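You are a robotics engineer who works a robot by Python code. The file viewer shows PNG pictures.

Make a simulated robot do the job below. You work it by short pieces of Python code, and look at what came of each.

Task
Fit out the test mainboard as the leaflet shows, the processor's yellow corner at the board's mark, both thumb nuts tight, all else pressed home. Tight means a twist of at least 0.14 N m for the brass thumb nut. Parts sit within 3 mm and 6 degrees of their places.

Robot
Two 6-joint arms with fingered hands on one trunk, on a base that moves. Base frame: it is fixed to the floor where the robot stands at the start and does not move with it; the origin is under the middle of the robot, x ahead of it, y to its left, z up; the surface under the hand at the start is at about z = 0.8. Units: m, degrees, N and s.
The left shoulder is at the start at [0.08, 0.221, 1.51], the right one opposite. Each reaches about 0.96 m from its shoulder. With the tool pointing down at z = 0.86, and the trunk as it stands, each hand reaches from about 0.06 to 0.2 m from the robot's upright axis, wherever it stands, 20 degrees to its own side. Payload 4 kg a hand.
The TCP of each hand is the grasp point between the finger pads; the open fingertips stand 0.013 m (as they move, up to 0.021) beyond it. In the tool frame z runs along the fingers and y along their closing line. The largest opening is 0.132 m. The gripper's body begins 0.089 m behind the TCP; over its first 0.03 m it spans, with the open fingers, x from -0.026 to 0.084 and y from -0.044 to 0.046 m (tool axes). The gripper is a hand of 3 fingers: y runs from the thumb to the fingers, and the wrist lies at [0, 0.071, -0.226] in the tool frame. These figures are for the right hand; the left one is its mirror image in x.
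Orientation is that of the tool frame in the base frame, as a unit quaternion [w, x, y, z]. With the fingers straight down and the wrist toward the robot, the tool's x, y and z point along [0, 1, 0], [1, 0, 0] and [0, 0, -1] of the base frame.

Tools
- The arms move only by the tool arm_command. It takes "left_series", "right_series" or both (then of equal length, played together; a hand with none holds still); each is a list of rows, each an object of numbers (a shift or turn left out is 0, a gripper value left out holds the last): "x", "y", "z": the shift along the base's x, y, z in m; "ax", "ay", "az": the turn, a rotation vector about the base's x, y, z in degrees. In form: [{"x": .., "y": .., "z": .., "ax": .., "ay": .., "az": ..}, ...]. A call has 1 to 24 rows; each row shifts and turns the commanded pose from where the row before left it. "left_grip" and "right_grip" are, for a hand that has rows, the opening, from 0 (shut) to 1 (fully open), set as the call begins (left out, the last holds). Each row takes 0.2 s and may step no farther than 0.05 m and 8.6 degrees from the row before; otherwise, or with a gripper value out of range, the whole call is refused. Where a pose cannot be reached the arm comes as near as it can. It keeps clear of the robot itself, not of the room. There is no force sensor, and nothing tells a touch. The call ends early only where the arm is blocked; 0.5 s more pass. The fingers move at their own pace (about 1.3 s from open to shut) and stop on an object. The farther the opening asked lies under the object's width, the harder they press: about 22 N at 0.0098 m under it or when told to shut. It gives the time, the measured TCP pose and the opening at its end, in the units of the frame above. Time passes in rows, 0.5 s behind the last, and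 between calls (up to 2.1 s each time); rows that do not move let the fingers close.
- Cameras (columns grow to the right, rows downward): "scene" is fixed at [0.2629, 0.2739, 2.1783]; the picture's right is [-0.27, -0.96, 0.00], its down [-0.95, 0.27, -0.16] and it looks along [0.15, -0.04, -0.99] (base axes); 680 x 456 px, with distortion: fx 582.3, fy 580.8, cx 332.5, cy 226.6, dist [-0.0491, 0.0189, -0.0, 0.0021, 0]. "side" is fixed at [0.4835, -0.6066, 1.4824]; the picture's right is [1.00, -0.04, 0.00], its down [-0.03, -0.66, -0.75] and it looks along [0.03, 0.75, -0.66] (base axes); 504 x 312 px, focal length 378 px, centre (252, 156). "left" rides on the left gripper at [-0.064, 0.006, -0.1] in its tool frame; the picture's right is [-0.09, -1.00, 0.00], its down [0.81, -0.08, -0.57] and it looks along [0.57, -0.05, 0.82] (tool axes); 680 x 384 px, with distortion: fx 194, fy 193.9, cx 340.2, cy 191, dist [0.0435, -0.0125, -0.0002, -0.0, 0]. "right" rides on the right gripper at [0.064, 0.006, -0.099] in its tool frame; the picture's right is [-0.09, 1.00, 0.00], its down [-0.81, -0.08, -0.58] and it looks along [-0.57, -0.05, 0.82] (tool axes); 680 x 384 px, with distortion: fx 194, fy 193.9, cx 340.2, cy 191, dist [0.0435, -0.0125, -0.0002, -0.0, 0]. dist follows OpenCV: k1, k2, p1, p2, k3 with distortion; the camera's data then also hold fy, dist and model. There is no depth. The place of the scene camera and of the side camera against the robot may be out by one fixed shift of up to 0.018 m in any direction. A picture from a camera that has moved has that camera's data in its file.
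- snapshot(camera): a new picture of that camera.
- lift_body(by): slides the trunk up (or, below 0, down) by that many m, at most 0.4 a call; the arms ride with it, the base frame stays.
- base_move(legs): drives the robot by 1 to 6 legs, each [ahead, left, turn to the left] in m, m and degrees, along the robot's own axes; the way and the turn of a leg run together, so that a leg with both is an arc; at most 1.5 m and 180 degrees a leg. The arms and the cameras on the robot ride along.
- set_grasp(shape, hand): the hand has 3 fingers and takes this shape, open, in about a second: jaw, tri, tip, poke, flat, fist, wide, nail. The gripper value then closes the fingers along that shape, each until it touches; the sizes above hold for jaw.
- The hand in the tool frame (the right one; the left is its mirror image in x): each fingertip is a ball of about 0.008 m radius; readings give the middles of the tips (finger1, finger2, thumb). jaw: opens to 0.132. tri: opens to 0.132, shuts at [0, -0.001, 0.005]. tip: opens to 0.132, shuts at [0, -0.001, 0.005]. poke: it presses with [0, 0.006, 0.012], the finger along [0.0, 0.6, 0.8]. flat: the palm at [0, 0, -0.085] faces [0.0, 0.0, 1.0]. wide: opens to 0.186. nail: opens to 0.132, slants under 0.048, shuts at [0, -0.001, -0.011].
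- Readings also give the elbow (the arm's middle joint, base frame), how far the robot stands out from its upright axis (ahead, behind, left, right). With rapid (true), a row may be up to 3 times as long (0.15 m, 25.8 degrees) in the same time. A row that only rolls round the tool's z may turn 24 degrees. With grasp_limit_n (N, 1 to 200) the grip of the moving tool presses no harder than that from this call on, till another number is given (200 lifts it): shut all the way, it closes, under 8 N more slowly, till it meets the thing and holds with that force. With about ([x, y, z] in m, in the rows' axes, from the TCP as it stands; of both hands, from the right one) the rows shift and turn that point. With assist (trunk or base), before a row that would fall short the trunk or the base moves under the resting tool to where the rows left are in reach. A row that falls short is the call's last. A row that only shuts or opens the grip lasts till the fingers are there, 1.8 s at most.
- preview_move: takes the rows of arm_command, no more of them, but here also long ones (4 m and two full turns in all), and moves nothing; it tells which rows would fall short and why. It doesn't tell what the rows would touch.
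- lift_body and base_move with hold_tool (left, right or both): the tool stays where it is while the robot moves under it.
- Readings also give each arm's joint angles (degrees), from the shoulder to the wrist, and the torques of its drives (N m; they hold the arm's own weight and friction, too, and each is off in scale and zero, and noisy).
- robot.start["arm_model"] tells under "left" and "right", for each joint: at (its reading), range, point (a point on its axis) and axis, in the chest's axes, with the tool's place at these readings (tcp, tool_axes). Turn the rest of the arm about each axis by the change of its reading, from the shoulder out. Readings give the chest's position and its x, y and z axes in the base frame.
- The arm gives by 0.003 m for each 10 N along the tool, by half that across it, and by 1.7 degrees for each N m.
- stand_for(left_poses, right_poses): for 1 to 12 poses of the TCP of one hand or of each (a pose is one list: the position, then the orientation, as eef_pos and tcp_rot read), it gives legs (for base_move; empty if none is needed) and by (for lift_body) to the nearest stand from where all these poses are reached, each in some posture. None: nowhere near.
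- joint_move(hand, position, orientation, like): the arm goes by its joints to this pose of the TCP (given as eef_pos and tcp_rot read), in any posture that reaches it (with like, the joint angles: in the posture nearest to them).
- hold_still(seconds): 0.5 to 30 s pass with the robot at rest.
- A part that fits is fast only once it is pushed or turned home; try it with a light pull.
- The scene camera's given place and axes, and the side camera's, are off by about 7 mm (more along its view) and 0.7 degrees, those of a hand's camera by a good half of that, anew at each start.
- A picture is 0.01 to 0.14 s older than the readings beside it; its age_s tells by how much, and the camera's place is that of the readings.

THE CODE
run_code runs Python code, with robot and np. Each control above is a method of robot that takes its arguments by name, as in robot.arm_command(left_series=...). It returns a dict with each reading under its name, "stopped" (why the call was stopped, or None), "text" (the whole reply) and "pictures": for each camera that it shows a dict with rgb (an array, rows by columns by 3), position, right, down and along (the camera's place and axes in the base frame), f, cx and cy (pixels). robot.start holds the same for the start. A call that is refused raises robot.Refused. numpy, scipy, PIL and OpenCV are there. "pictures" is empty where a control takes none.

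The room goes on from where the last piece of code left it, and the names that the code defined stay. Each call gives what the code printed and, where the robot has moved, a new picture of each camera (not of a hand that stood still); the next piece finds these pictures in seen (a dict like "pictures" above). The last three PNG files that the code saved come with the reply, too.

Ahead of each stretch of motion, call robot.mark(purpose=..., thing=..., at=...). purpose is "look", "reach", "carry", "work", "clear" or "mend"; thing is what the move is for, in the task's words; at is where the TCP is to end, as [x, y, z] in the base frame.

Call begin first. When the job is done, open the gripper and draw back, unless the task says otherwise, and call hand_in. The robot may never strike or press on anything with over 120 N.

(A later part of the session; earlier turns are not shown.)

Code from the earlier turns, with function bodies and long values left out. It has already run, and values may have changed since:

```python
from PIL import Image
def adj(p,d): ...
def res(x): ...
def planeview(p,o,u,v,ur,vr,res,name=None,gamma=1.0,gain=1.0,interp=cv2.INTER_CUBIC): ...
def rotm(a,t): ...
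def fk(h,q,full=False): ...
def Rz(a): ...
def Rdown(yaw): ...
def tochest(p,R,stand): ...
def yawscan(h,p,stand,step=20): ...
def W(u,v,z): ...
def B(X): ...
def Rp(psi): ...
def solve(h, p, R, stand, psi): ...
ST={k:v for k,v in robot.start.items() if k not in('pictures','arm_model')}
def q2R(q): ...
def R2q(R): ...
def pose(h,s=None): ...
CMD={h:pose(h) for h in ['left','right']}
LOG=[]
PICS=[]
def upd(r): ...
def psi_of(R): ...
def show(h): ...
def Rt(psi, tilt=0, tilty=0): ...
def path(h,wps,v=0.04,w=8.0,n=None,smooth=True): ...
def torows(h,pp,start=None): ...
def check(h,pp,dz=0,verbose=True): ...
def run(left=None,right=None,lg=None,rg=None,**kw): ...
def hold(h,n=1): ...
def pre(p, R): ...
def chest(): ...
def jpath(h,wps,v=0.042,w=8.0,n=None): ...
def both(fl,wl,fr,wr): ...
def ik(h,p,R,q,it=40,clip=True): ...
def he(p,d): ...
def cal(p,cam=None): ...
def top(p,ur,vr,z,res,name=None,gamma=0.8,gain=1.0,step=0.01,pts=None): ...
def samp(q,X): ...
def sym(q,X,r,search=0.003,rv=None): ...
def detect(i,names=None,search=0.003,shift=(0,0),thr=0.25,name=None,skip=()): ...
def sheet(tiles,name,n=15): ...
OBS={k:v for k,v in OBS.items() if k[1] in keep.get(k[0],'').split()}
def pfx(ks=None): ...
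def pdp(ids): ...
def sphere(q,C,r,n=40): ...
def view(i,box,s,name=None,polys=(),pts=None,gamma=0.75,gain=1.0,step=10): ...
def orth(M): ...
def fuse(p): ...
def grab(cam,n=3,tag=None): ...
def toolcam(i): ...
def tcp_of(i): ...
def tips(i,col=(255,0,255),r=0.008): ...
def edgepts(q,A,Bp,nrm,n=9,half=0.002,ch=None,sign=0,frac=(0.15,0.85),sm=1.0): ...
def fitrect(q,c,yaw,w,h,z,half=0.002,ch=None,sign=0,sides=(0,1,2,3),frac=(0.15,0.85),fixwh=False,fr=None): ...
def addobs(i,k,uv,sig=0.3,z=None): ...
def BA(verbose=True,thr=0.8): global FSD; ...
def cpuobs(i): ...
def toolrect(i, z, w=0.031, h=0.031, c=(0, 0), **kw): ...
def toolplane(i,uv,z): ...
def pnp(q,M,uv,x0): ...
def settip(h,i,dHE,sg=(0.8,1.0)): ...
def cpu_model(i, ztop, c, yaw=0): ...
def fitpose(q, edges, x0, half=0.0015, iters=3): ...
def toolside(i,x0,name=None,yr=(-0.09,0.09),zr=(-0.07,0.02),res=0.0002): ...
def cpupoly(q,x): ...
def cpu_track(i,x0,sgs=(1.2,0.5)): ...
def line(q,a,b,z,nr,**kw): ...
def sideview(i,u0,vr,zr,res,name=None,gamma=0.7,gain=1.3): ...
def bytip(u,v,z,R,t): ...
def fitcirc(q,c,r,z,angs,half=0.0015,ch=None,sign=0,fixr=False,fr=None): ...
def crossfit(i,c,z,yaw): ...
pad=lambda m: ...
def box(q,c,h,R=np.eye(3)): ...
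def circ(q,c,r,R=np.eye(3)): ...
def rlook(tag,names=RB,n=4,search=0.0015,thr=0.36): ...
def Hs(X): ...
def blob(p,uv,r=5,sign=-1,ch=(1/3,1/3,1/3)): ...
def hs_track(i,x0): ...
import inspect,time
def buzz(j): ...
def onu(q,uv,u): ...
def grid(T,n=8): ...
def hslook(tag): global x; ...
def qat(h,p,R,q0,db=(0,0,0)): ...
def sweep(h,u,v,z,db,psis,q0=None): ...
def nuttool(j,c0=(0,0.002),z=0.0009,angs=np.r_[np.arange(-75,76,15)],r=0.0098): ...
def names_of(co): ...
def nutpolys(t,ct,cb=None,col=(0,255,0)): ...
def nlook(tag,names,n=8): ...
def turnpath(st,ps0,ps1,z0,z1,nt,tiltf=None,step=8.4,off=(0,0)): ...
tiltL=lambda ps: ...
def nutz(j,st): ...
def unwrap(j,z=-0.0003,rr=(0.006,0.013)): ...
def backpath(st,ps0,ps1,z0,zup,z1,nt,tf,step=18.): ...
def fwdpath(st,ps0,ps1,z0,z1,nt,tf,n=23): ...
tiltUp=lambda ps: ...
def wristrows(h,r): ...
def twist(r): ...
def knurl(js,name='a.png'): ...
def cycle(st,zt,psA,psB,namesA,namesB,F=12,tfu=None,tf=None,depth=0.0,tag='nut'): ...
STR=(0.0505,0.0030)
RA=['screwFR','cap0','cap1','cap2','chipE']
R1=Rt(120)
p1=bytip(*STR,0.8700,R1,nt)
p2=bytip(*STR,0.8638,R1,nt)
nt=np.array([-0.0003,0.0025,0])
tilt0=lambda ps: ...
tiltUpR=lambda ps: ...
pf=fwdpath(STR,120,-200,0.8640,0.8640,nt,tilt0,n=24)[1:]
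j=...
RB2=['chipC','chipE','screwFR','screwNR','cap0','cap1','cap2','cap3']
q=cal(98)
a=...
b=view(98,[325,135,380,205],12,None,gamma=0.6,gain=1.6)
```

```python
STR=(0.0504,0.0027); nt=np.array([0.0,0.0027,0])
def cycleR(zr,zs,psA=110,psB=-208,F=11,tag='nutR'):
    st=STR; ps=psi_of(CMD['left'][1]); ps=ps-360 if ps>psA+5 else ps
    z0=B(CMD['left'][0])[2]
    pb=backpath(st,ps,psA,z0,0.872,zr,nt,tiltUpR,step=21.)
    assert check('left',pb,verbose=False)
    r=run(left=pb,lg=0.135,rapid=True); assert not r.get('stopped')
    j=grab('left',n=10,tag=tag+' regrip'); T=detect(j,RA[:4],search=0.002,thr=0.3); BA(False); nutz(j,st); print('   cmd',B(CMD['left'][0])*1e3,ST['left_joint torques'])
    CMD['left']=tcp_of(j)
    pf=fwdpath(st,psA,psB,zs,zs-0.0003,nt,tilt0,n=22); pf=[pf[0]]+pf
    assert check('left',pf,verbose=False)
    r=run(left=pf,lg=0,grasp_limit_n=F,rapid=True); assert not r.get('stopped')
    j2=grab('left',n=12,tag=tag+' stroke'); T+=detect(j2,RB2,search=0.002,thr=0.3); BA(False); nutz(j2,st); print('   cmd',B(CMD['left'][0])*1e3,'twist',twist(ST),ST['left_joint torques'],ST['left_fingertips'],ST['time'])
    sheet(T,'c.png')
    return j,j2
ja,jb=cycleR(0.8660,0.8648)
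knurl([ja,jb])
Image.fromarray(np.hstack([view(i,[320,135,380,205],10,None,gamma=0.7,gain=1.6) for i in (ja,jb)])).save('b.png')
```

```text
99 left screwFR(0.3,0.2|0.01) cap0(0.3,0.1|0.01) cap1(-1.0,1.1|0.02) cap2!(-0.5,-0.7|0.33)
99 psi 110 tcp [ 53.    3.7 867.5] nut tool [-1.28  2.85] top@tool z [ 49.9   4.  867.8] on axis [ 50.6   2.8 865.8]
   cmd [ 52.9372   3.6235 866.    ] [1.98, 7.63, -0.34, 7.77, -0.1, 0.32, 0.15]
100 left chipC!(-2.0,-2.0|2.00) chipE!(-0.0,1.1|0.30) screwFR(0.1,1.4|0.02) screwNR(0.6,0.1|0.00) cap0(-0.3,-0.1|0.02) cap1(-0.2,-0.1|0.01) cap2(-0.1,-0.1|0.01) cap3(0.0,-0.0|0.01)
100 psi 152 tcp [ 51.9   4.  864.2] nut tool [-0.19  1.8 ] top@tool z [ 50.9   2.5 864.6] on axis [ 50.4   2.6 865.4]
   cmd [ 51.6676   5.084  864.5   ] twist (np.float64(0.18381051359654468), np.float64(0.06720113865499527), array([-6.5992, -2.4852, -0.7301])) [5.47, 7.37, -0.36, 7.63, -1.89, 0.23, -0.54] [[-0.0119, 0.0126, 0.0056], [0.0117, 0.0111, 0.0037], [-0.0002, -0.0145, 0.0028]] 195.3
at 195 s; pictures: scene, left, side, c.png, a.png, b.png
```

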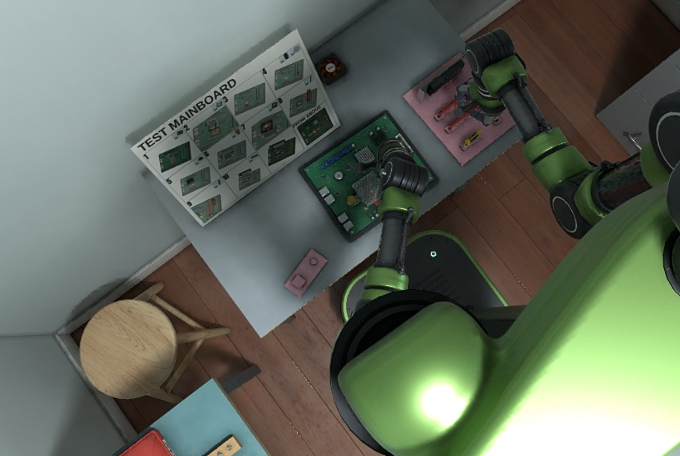

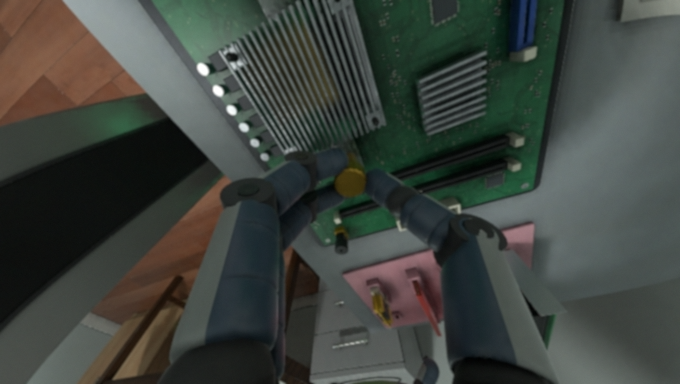

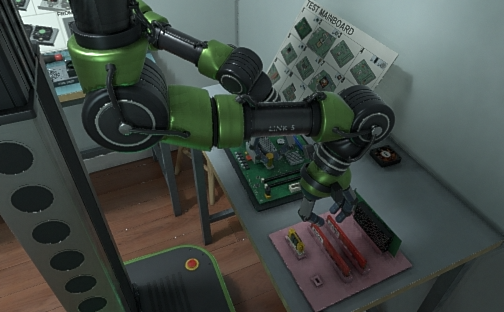

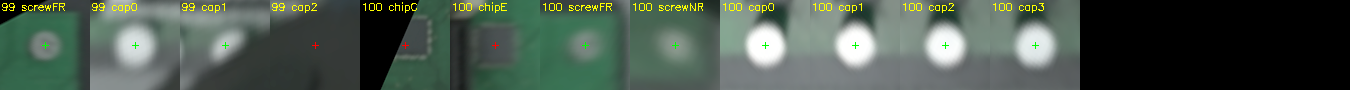

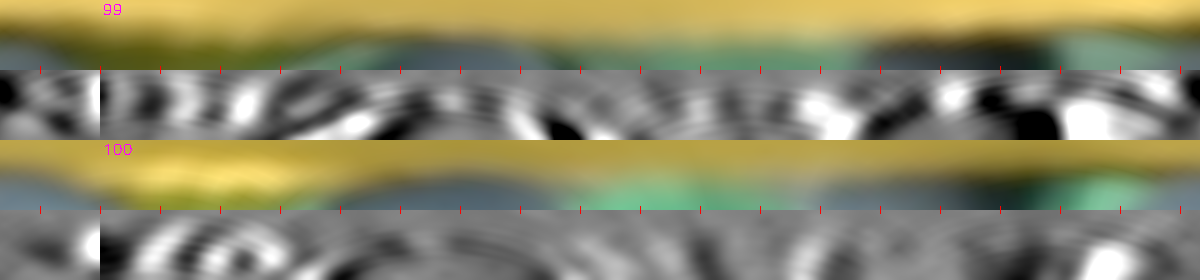

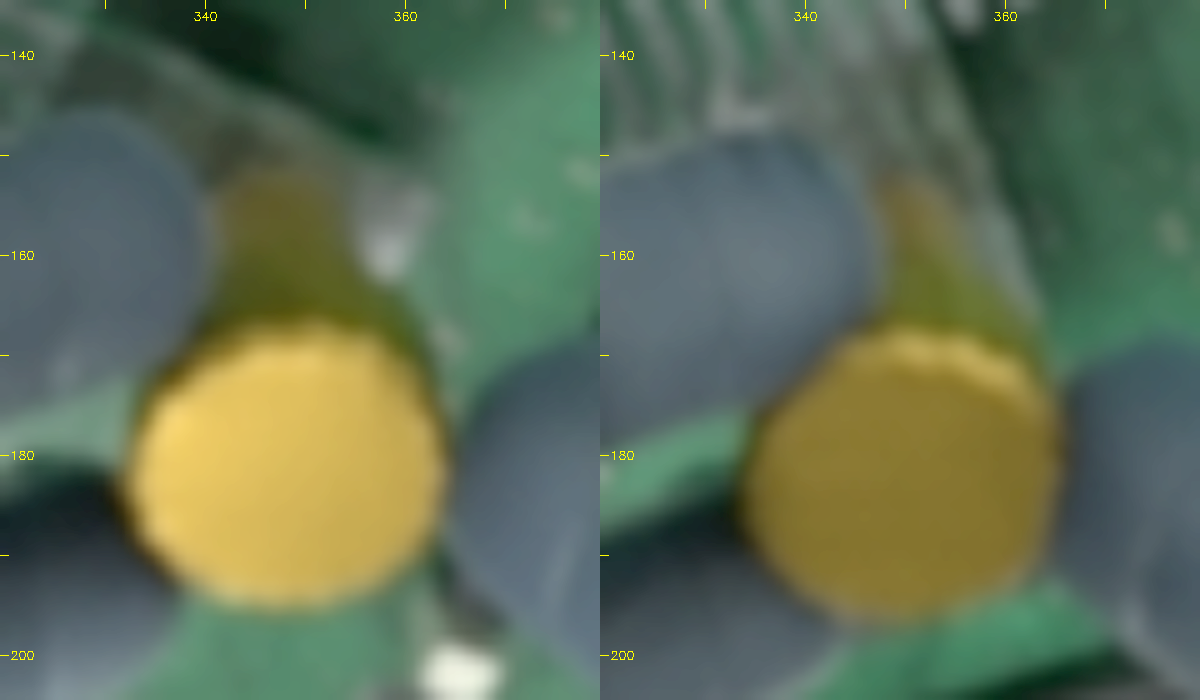

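```python
OBS.pop((99,'cap1'),None); RA=['screwFR','cap0','chipE','screwNR']; RB2=['chipE','screwFR','screwNR','cap0','cap1','cap2','cap3']
ja,jb=cycleR(0.8660,0.8653,psB=-204)
knurl([ja,jb])
Image.fromarray(np.hstack([view(i,[320,135,380,205],10,None,gamma=0.7,gain=1.6) for i in (ja,jb)])).save('b.png')
```

```text
101 left screwFR(0.8,0.2|0.01) cap0(0.4,0.5|0.01) chipE(0.7,0.2|0.23) screwNR(0.2,0.7|0.02)
101 psi 110 tcp [ 52.6   4.3 867.3] nut tool [-0.78  3.08] top@tool z [ 49.4   4.  867.5] on axis [ 50.2   2.6 865. ]
   cmd [ 52.9372   3.6235 866.    ] [2.76, 7.37, -0.48, 6.93, -0.19, 0.23, 0.21]
102 left chipE(0.3,0.1|0.22) screwFR(0.5,0.2|0.03) screwNR(-0.1,-0.1|0.01) cap0(0.2,0.1|0.02) cap1(0.2,0.1|0.02) cap2(0.2,0.2|0.01) cap3(0.2,0.2|0.02)
102 psi 156 tcp [ 51.8   3.5 864. ] nut tool [-0.38  1.44] top@tool z [ 50.9   2.4 864.4] on axis [ 50.4   2.5 865.2]
   cmd [ 51.4982   5.1666 865.    ] twist (np.float64(0.12267205503280411), np.float64(0.06469367750369817), array([-5.5962, -0.5989, -0.1754])) [4.99, 6.38, -0.66, 7.49, -1.53, -0.23, -0.39] [[-0.0121, 0.0124, 0.0057], [0.0115, 0.0093, 0.0039], [-0.0002, -0.0145, 0.0028]] 205.2
at 205 s; pictures: scene, left, side, c.png, a.png, b.png
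```

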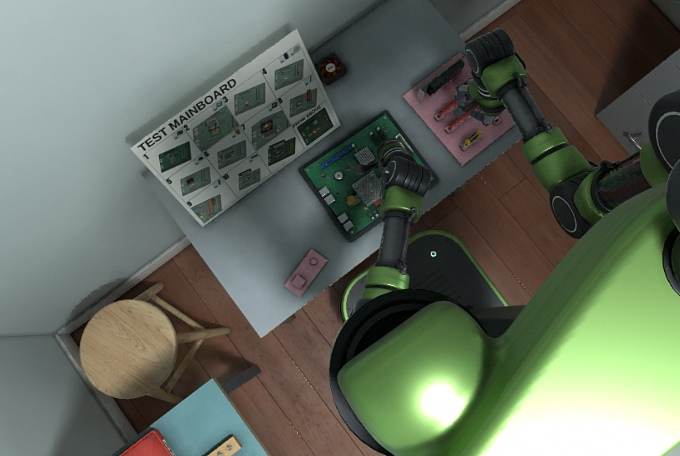

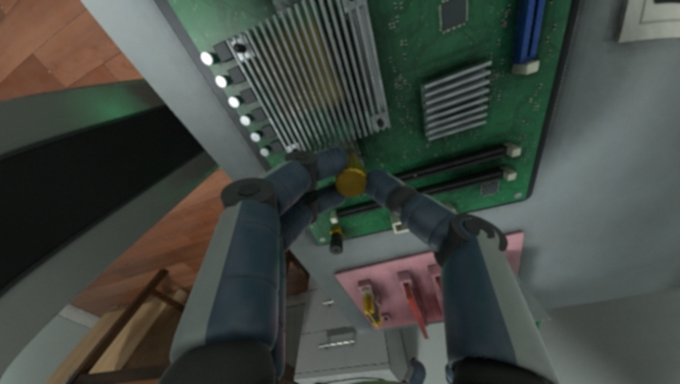

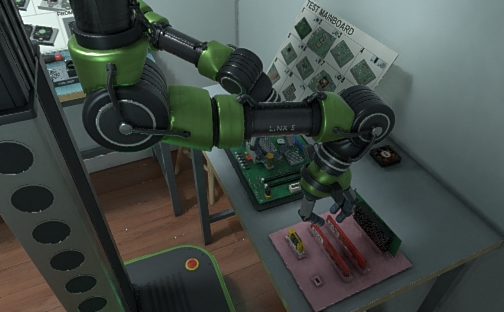

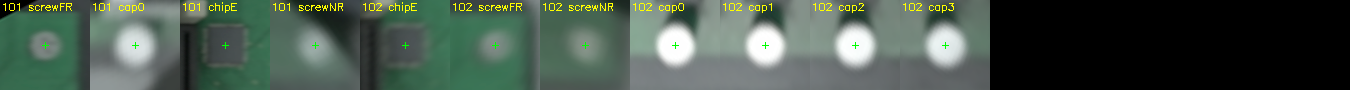

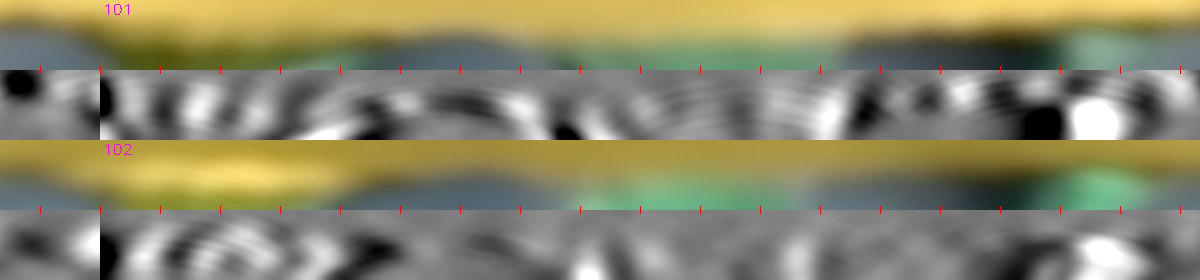

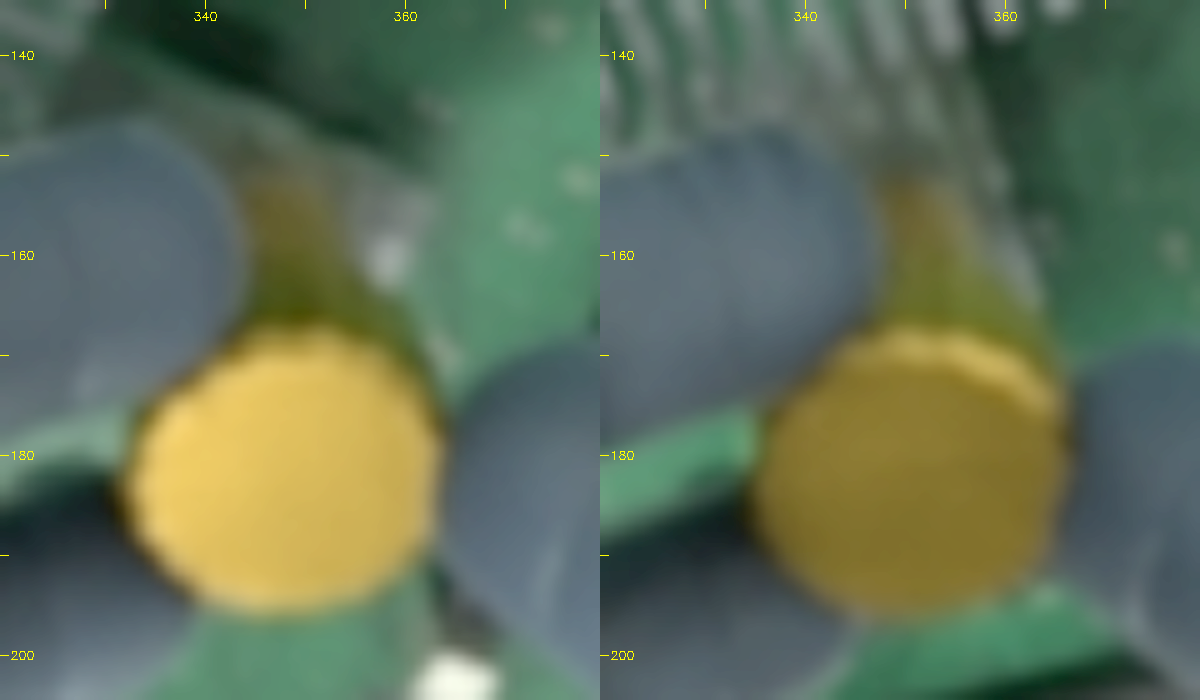

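```python
ja,jb=cycleR(0.8660,0.8653,psB=-200)
knurl([ja,jb])
Image.fromarray(np.hstack([view(i,[320,135,380,205],10,None,gamma=0.7,gain=1.6) for i in (ja,jb)])).save('b.png')
```

```text
103 left screwFR(1.1,-0.3|0.15) cap0(0.6,0.2|0.01) chipE(0.7,0.1|0.24) screwNR(0.9,0.2|0.02)
103 psi 110 tcp [ 53.    2.7 866.7] nut tool [-2.25  2.94] top@tool z [ 49.5   3.9 867. ] on axis [ 50.2   2.6 864.7]
   cmd [ 52.9372   3.6235 866.    ] [2.13, 8.46, -0.48, 6.92, -0.28, 0.79, 0.06]
104 left chipE(-0.0,-0.7|0.24) screwFR(0.1,-0.7|0.01) screwNR(0.3,-0.7|0.01) cap0(0.6,-0.4|0.02) cap1(0.6,-0.5|0.02) cap2(0.5,-0.5|0.01) cap3(0.5,-0.5|0.01)
104 psi 160 tcp [ 52.5   4.5 864.6] nut tool [-1.59  2.91] top@tool z [ 50.    2.3 864.9] on axis [ 50.3   2.3 864.4]
   cmd [ 51.3235   5.2372 865.    ] twist (np.float64(0.1801693050827611), np.float64(0.06189977344555838), array([-1.7484, -1.7722, -0.5211])) [3.4, 7.8, -0.52, 7.89, -0.98, 0.4, -0.07] [[-0.0122, 0.0144, 0.0056], [0.0127, 0.011, 0.0044], [0.0, -0.0143, 0.0024]] 214.6
at 215 s; pictures: scene, left, side, c.png, a.png, b.png
```

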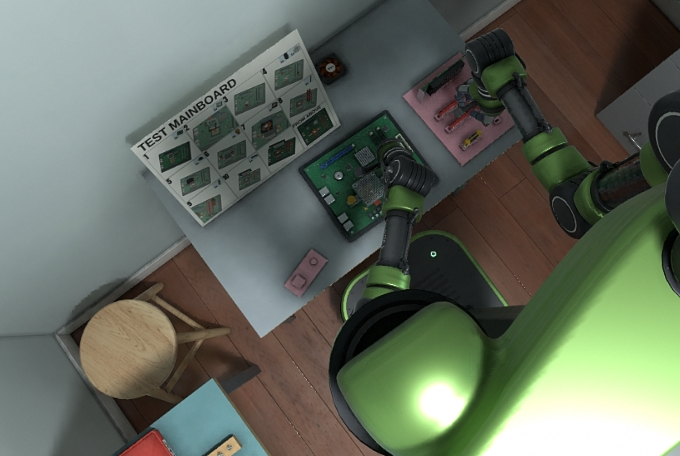

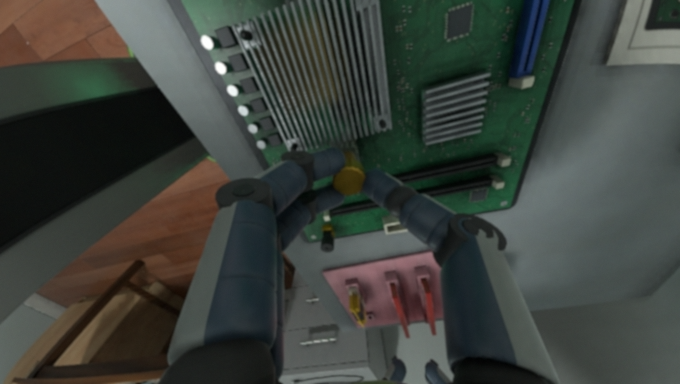

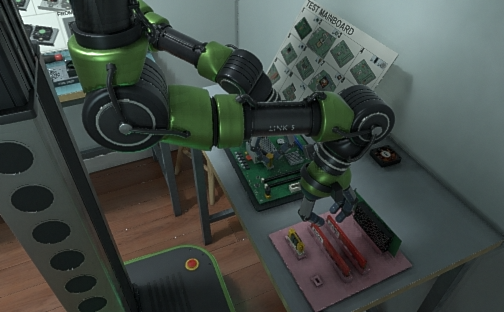

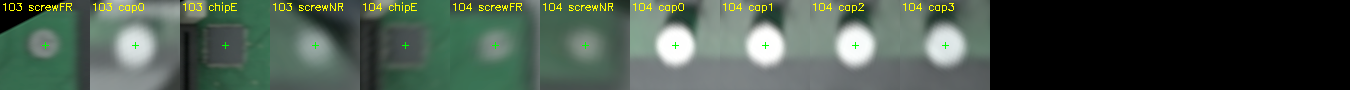

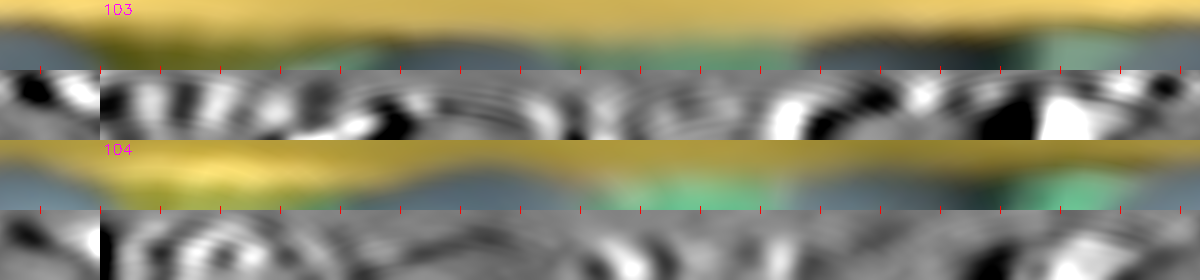

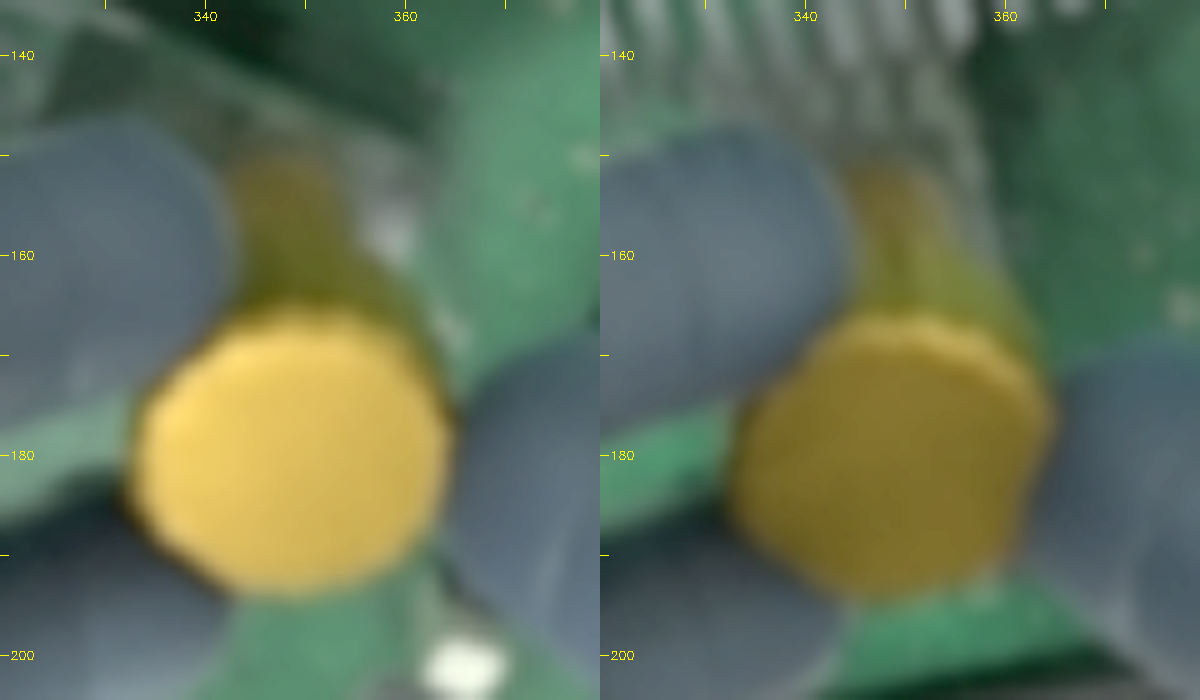

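```python
ja,jb=cycleR(0.8657,0.8647,psB=-200)
knurl([ja,jb])
Image.fromarray(np.hstack([view(i,[320,135,380,205],10,None,gamma=0.7,gain=1.6) for i in (ja,jb)])).save('b.png')
```

```text
105 left screwFR(0.2,-0.5|0.02) cap0(-0.5,-0.5|0.01) chipE(0.1,-0.6|0.27) screwNR(0.1,-0.7|0.01)
105 psi 110 tcp [ 52.9   3.2 866. ] nut tool [-1.47  2.92] top@tool z [ 49.6   3.6 866.3] on axis [ 50.2   2.6 864.4]
   cmd [ 52.9372   3.6235 865.7   ] [2.25, 8.39, -0.43, 7.27, -0.19, 0.84, 0.1]
106 left chipE(-0.5,0.3|0.25) screwFR(-0.3,0.2|0.01) screwNR(-1.0,0.2|0.01) cap0(-0.4,0.6|0.02) cap1(-0.4,0.5|0.02) cap2(-0.4,0.6|0.01) cap3(-0.5,0.5|0.01)
106 psi 160 tcp [ 52.    5.4 864.1] nut tool [-0.72  3.72] top@tool z [ 50.1   2.2 864.4] on axis [ 50.3   2.1 864. ]
   cmd [ 51.3235   5.2372 864.4   ] twist (np.float64(0.1405199622017278), np.float64(0.06239992928710979), array([-1.4933, -2.4568, -0.7226])) [2.6, 8.48, -0.53, 8.24, -0.98, 0.57, -0.01] [[-0.0119, 0.0144, 0.0044], [0.0125, 0.0134, 0.0042], [-0.0005, -0.0119, 0.0021]] 224.4
at 224 s; pictures: scene, side, c.png, a.png, b.png
```

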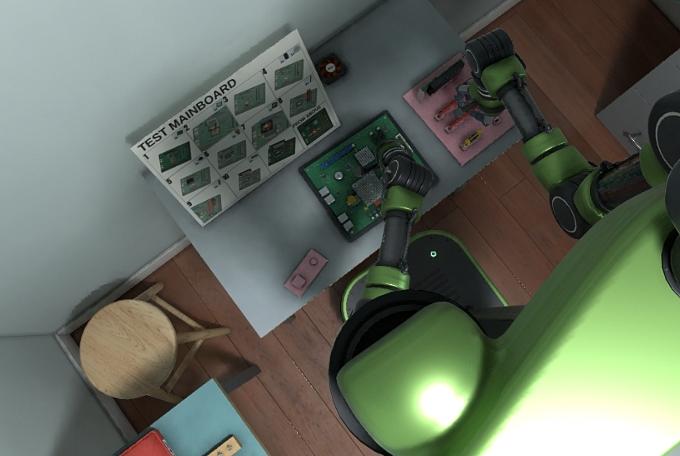

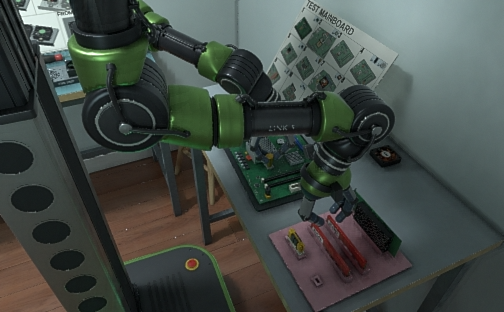

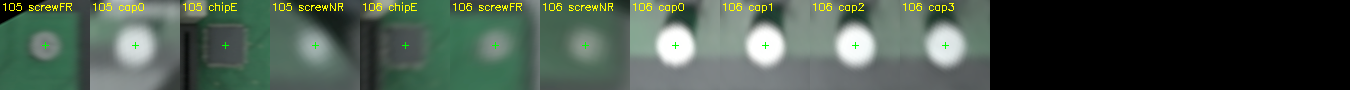

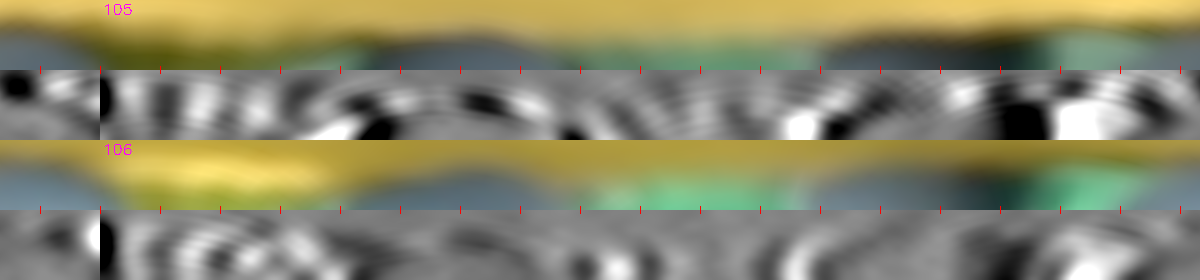

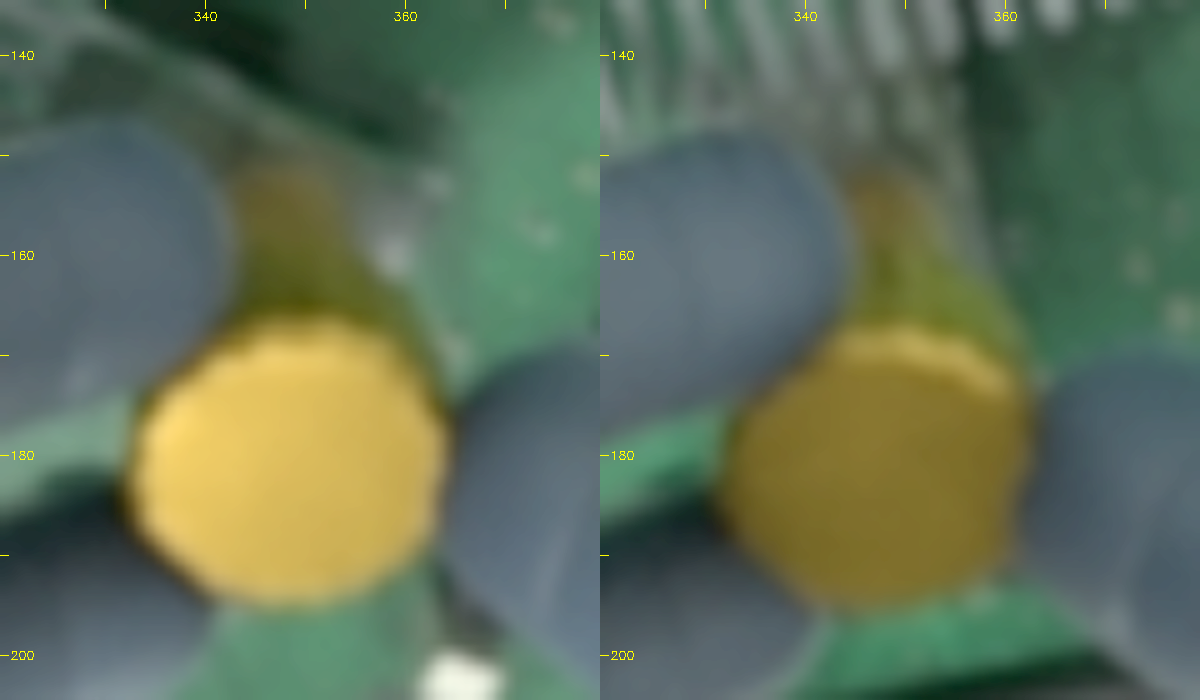

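```python
ja,jb=cycleR(0.8654,0.8642,psB=-200)
knurl([ja,jb])
Image.fromarray(np.hstack([view(i,[320,135,380,205],10,None,gamma=0.7,gain=1.6) for i in (ja,jb)])).save('b.png')
```

```text
107 left screwFR(-1.3,0.8|0.01) cap0(-0.5,1.5|0.01) chipE(-1.2,0.8|0.19) screwNR(-1.1,1.9|0.02)
107 psi 110 tcp [ 53.8   3.5 865.7] nut tool [-1.73  4.05] top@tool z [ 49.4   3.8 865.9] on axis [ 50.    2.5 863.7]
   cmd [ 52.9372   3.6235 865.4   ] [1.96, 6.86, -0.27, 6.13, -0.47, 0.52, 0.13]
108 left chipE(0.3,-0.8|0.18) screwFR(0.2,-0.6|0.02) screwNR(-0.0,-0.6|0.01) cap0(0.6,-0.5|0.02) cap1(0.6,-0.5|0.02) cap2(0.6,-0.6|0.01) cap3(0.6,-0.6|0.01)
108 psi 160 tcp [ 52.4   5.3 863.8] nut tool [-1.02  3.8 ] top@tool z [ 50.1   2.1 864.1] on axis [ 50.3   2.1 863.9]
   cmd [ 51.3235   5.2372 863.9   ] twist (np.float64(0.05386923084558819), np.float64(0.061939143667816825), array([-3.1113,  0.2702,  0.0799])) [3.57, 5.58, -0.82, 6.28, -0.94, -0.21, -0.09] [[-0.012, 0.014, 0.0044], [0.0124, 0.0123, 0.0042], [0.0002, -0.0127, 0.002]] 234.1
at 234 s; pictures: scene, side, c.png, a.png, b.png
```

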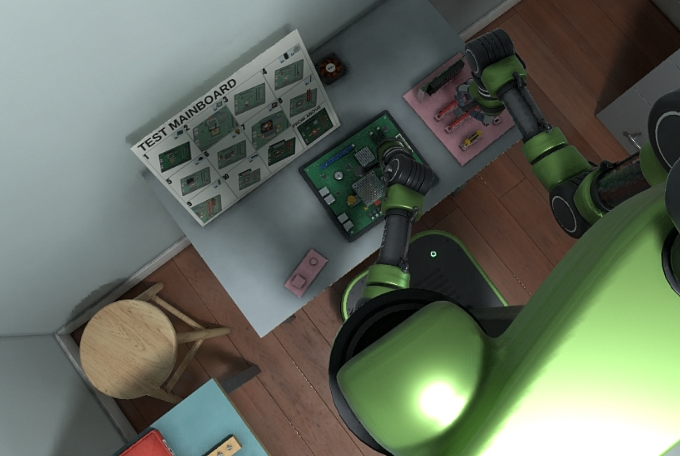

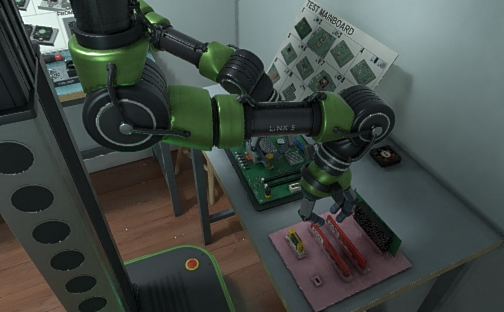

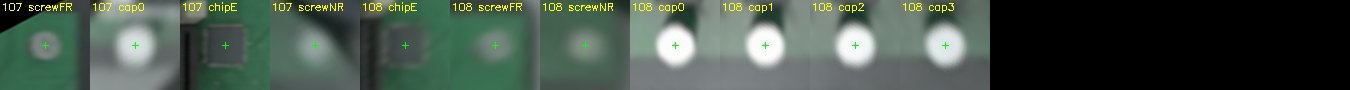

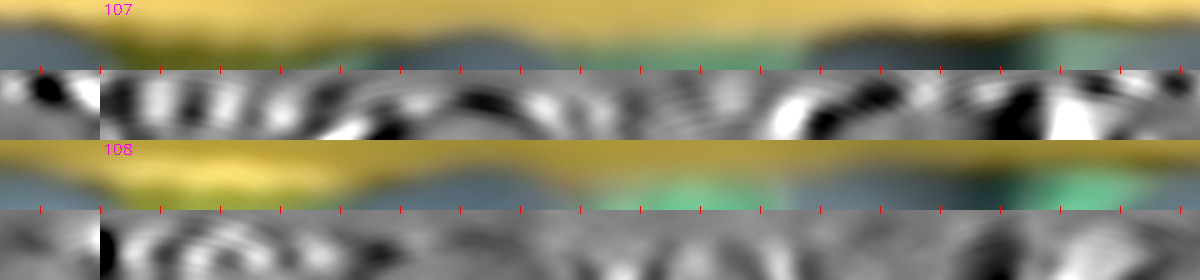

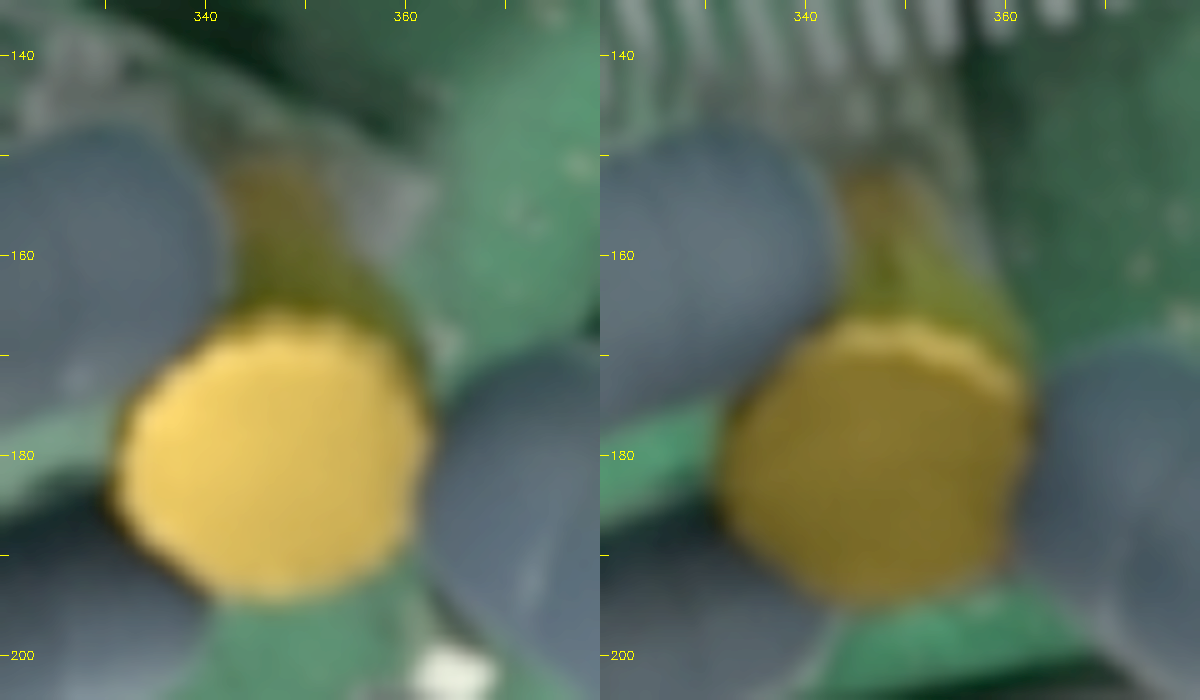

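```python
for r in LOG:
    if 'left_width' in r and r['time']>115: print(r['time'],'psi %.0f'%psi_of(pose('left',r)[1]),r['left_width'],(np.array(r['left_fingertips'])*1e3).round(1).tolist(),'Mz %.2f'%twist(r)[0],np.round(twist(r)[2],1))
Image.fromarray(np.hstack([view(i,[315,135,385,205],7,None,gamma=0.7,gain=1.4,polys=tips(i)) for i in (86,99,107)])).save('b.png')
```

```text
116.3 psi -175 0.01 [[-11.9, 12.4, 5.6], [12.7, 13.2, 5.1], [-0.2, -14.4, 4.2]] Mz 0.10 [1.9 1.5 0.4]
117.2 psi -175 0.0103 [[-11.9, 12.4, 5.6], [12.7, 13.2, 5.1], [-0.2, -14.4, 4.2]] Mz 0.03 [ 0.2 -0.2 -0.1]
122.0 psi 135 0.019 [[-12.4, 17.0, 6.1], [11.7, 17.9, 5.4], [-0.1, -17.9, 4.0]] Mz 0.06 [0.2 0.1 0. ]
127.4 psi -175 0.0113 [[-12.0, 12.5, 4.9], [12.5, 12.8, 4.8], [0.0, -14.9, 2.8]] Mz 0.04 [-2.6  0.2  0.1]
128.3 psi 176 0.012 [[-12.0, 12.5, 4.9], [11.8, 11.9, 4.3], [0.0, -14.9, 2.8]] Mz 0.01 [-0.4  2.   0.6]
132.6 psi 135 0.0195 [[-11.9, 17.0, 5.0], [11.3, 17.5, 5.2], [-0.1, -19.0, 4.6]] Mz -0.12 [-0.6  0.   0. ]
138.6 psi 170 0.0126 [[-12.0, 11.8, 5.3], [12.1, 11.9, 5.1], [-0.3, -14.1, 3.1]] Mz 0.18 [ 0.4 -2.8 -0.8]
143.0 psi 135 0.0193 [[-11.9, 16.2, 4.8], [12.4, 15.9, 4.6], [-0.2, -15.2, 3.5]] Mz -0.06 [ 0.  -0.9 -0.3]
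148.5 psi 170 0.012 [[-12.4, 13.5, 4.1], [11.5, 12.4, 4.9], [0.1, -14.3, 3.9]] Mz 0.03 [1.5 0.3 0.1]
152.8 psi 135 0.0181 [[-12.7, 17.5, 4.8], [12.6, 18.1, 6.3], [0.5, -17.3, 3.8]] Mz -0.11 [ 0.7 -0.1 -0. ]
158.1 psi 170 0.0107 [[-12.0, 13.5, 4.5], [12.3, 10.2, 3.3], [-0.1, -12.9, 4.1]] Mz 0.20 [-5.5  1.6  0.5]
161.8 psi 58 0.0172 [[-12.2, 16.0, 4.2], [12.4, 14.1, 3.9], [-0.1, -13.6, 2.9]] Mz 0.05 [-2.3 -1.  -0.3]
164.5 psi 6 0.0148 [[-12.4, 15.3, 5.0], [11.8, 7.7, 3.0], [0.6, -12.6, 2.0]] Mz 0.15 [-7.3  0.2  0. ]
166.2 psi -19 0.0144 [[-12.4, 15.3, 5.0], [12.2, 6.5, 1.7], [0.6, -12.6, 2.0]] Mz 0.29 [-11.3   2.4   0.7]
167.3 psi -25 0.0139 [[-12.4, 15.3, 5.0], [12.3, 5.6, 2.4], [0.6, -12.6, 2.0]] Mz 0.23 [-12.6   2.7   0.8]
168.3 psi -29 0.0139 [[-11.6, 16.8, 4.5], [12.3, 5.6, 2.4], [-0.2, -11.6, 1.3]] Mz 0.27 [-3.2  1.6  0.5]
172.4 psi 28 0.0203 [[-12.2, 16.9, 5.2], [12.2, 17.9, 5.1], [0.4, -18.3, 3.9]] Mz -0.11 [-0.2  0.4  0.1]
173.6 psi 42 0.03 [[-12.0, 23.1, 5.0], [12.3, 22.7, 4.8], [0.1, -22.3, 4.0]] Mz -0.07 [-0.3  0.5  0.1]
174.9 psi 42 0.0127 [[-11.7, 13.5, 4.4], [12.0, 11.7, 5.2], [0.3, -15.9, 4.1]] Mz -0.10 [-0.5  0.3  0.1]
179.1 psi 120 0.0131 [[-11.7, 13.5, 4.4], [12.0, 11.7, 5.2], [-0.2, -14.9, 2.9]] Mz 0.06 [ 0.2 -0.2 -0.1]
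180.0 psi 120 0.013 [[-11.7, 13.5, 4.4], [12.0, 11.7, 5.2], [-0.2, -14.9, 2.9]] Mz -0.02 [-1.6 -0.1 -0. ]
185.4 psi 160 0.0124 [[-11.7, 13.5, 4.4], [12.0, 11.7, 5.2], [0.2, -13.0, 2.6]] Mz 0.06 [-4.9 -2.5 -0.7]
189.6 psi 110 0.0175 [[-11.7, 15.8, 6.0], [11.7, 15.1, 5.2], [-0.3, -15.8, 3.4]] Mz 0.02 [-0.9  0.3  0.1]
195.3 psi 152 0.0131 [[-11.9, 12.6, 5.6], [11.7, 11.1, 3.7], [-0.2, -14.5, 2.8]] Mz 0.18 [-6.6 -2.5 -0.7]
199.7 psi 110 0.0174 [[-11.4, 14.4, 3.8], [12.9, 14.2, 5.7], [-0.2, -14.5, 2.8]] Mz -0.06 [-1.   1.1  0.3]
205.2 psi 155 0.0128 [[-12.1, 12.4, 5.7], [11.5, 9.3, 3.9], [-0.2, -14.5, 2.8]] Mz 0.12 [-5.6 -0.6 -0.2]
209.2 psi 110 0.0163 [[-11.6, 15.1, 5.5], [12.7, 11.7, 3.4], [-0.2, -14.5, 2.8]] Mz -0.08 [-2.8 -0.4 -0.1]
214.6 psi 160 0.0144 [[-12.2, 14.4, 5.6], [12.7, 11.0, 4.4], [0.0, -14.3, 2.4]] Mz 0.18 [-1.7 -1.8 -0.5]
218.8 psi 110 0.0177 [[-12.6, 15.5, 4.4], [12.5, 13.4, 4.2], [0.2, -14.4, 3.2]] Mz -0.10 [-2.6 -0.9 -0.3]
224.4 psi 160 0.017 [[-11.9, 14.4, 4.4], [12.5, 13.4, 4.2], [-0.5, -11.9, 2.1]] Mz 0.14 [-1.5 -2.5 -0.7]
228.6 psi 110 0.0183 [[-11.8, 14.9, 4.5], [11.6, 14.2, 3.8], [-0.1, -13.9, 2.2]] Mz -0.16 [-2.8  1.2  0.4]
234.1 psi 160 0.0146 [[-12.0, 14.0, 4.4], [12.4, 12.3, 4.2], [0.2, -12.7, 2.0]] Mz 0.05 [-3.1  0.3  0.1]
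at 234 s; pictures: b.png
```

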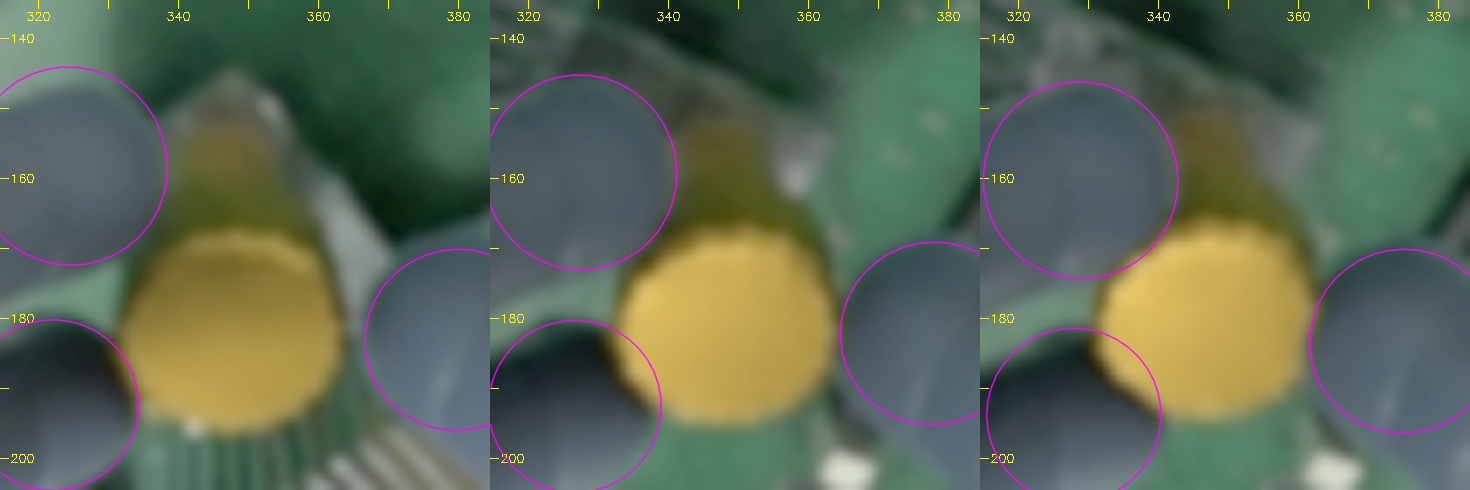

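```python
src=inspect.getsource(cycleR).replace('lg=0.135','lg=0.185'); exec(src)
ja,jb=cycleR(0.8668,0.8640,psA=104,psB=-200)
print(LOG[-2]['left_fingertips'])
Image.fromarray(np.hstack([view(i,[320,135,380,205],10,None,gamma=0.7,gain=1.6) for i in (ja,jb)])).save('b.png')
```

```text
109 left cap0!(-2.2,-3.3|0.06) chipE(0.0,0.3|0.18) screwNR(-0.0,-0.1|0.04)
109 psi 104 tcp [ 52.8   4.6 866.8] nut tool [-1.16  3.04] top@tool z [ 49.6   5.  867.1] on axis [ 50.5   2.7 863.3]
   cmd [ 53.0198   3.3532 866.8   ] [1.75, 6.34, -0.55, 6.3, -0.08, 0.09, 0.34]
110 left chipE!(-1.0,0.1|0.36) screwFR(-1.0,0.3|0.02) screwNR(-1.0,0.3|0.01) cap0(-0.7,0.6|0.02) cap1(-0.7,0.6|0.02) cap2(-0.7,0.6|0.02) cap3(-0.7,0.6|0.02)
110 psi 160 tcp [ 55.    5.3 863.1] nut tool [-1.89  4.61] top@tool z [ 51.7   1.6 863.4] on axis [ 50.2   1.9 865.7]
   cmd [ 51.3235   5.2372 863.7   ] twist (np.float64(0.15396042014669528), np.float64(0.062054851367818534), array([-10.4216,   1.6479,   0.4862])) [6.0, 2.52, -0.53, 5.48, -2.17, -1.5, -0.88] [[-0.0121, 0.0165, 0.005], [0.0121, 0.0018, 0.0017], [0.0002, -0.0117, 0.0033]] 243.4
[[-0.0125, 0.0177, 0.0052], [0.0113, 0.0196, 0.0049], [0.0, -0.0216, 0.0043]]
at 243 s; pictures: scene, left, side, c.png, b.png
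```

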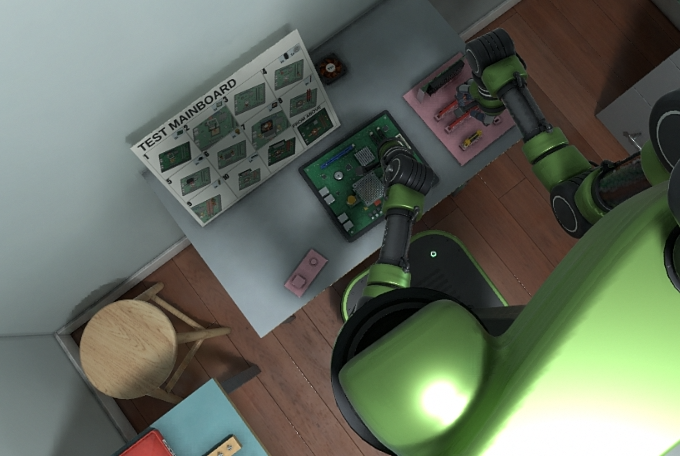

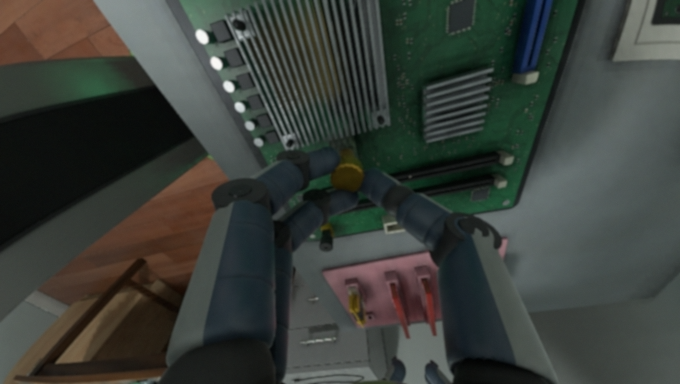

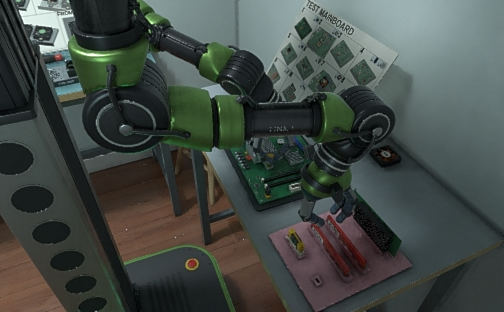

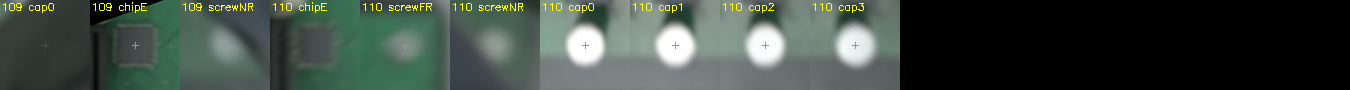

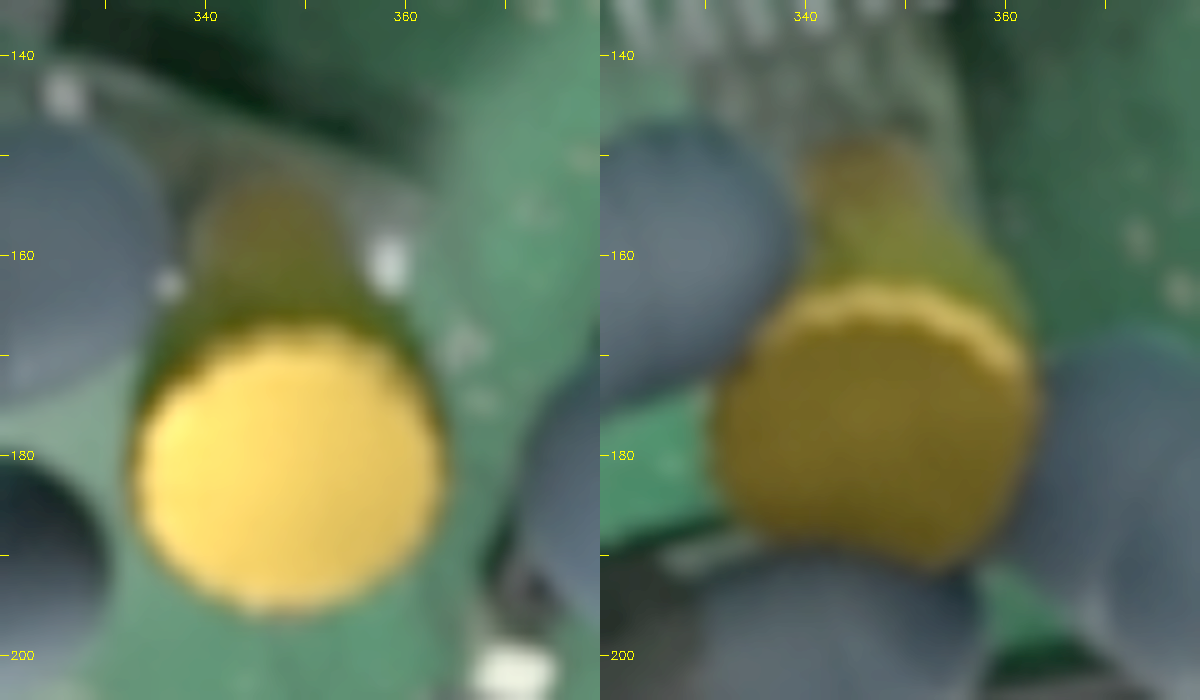

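```python
pb=backpath(STR,-200,-4,0.864,0.873,0.8622,nt,tiltUpR,step=21.)
pb=[pb[0]]+pb
assert check('left',pb)
run(left=pb,lg=0.175,rapid=True); show('left')
ja=grab('left',n=12,tag='nutR final regrip'); T=detect(ja,['screwNR','chipF','chipD','cap3','cap4','cap5','chipC','chipA','chipB'],search=0.002,thr=0.3); sheet(T,'a.png')
view(ja,[315,135,385,205],10,'b.png',gamma=0.7,gain=1.4)
```

```text
left n 14 ok min [ -53.   -7.   61.  -41. -114. -140.] max [-37.  14.  85.  22. -44.  34.] end [ -37.   13.   61.   22. -107.   33.] e 0.0000
left t 246.8 uvz [ 0.0503 -0.0006  0.862 ] psi -4.2 zax [-0.0005  0.0044] w 0.0219 
   meas-cmd mm [ 0.1 -0.6 -0.2] rot [ 0.03  0.09 -0.22] q [-37.3, 12.5, 0.0, 61.0, 21.4, -107.1, 33.4] tq [1.52, 13.23, -0.6, 7.2, 0.05, -0.4, 0.19] 
   tips [[-0.0116, 0.0192, 0.0042], [0.0118, 0.0194, 0.0059], [0.0009, -0.02, 0.0034]] chest [0.2084, -0.0094, 1.5795]
111 left chipF(-0.0,-0.2|0.13) chipD(-0.2,-0.2|0.12) cap3(0.2,2.5|0.07) cap4!(-2.8,0.7|0.17) cap5(0.4,-0.4|0.04) chipC!(2.1,1.9|0.43) chipA(0.7,2.4|0.07) chipB!(3.5,-1.6|0.26)
at 247 s; pictures: scene, left, side, a.png, b.png
```

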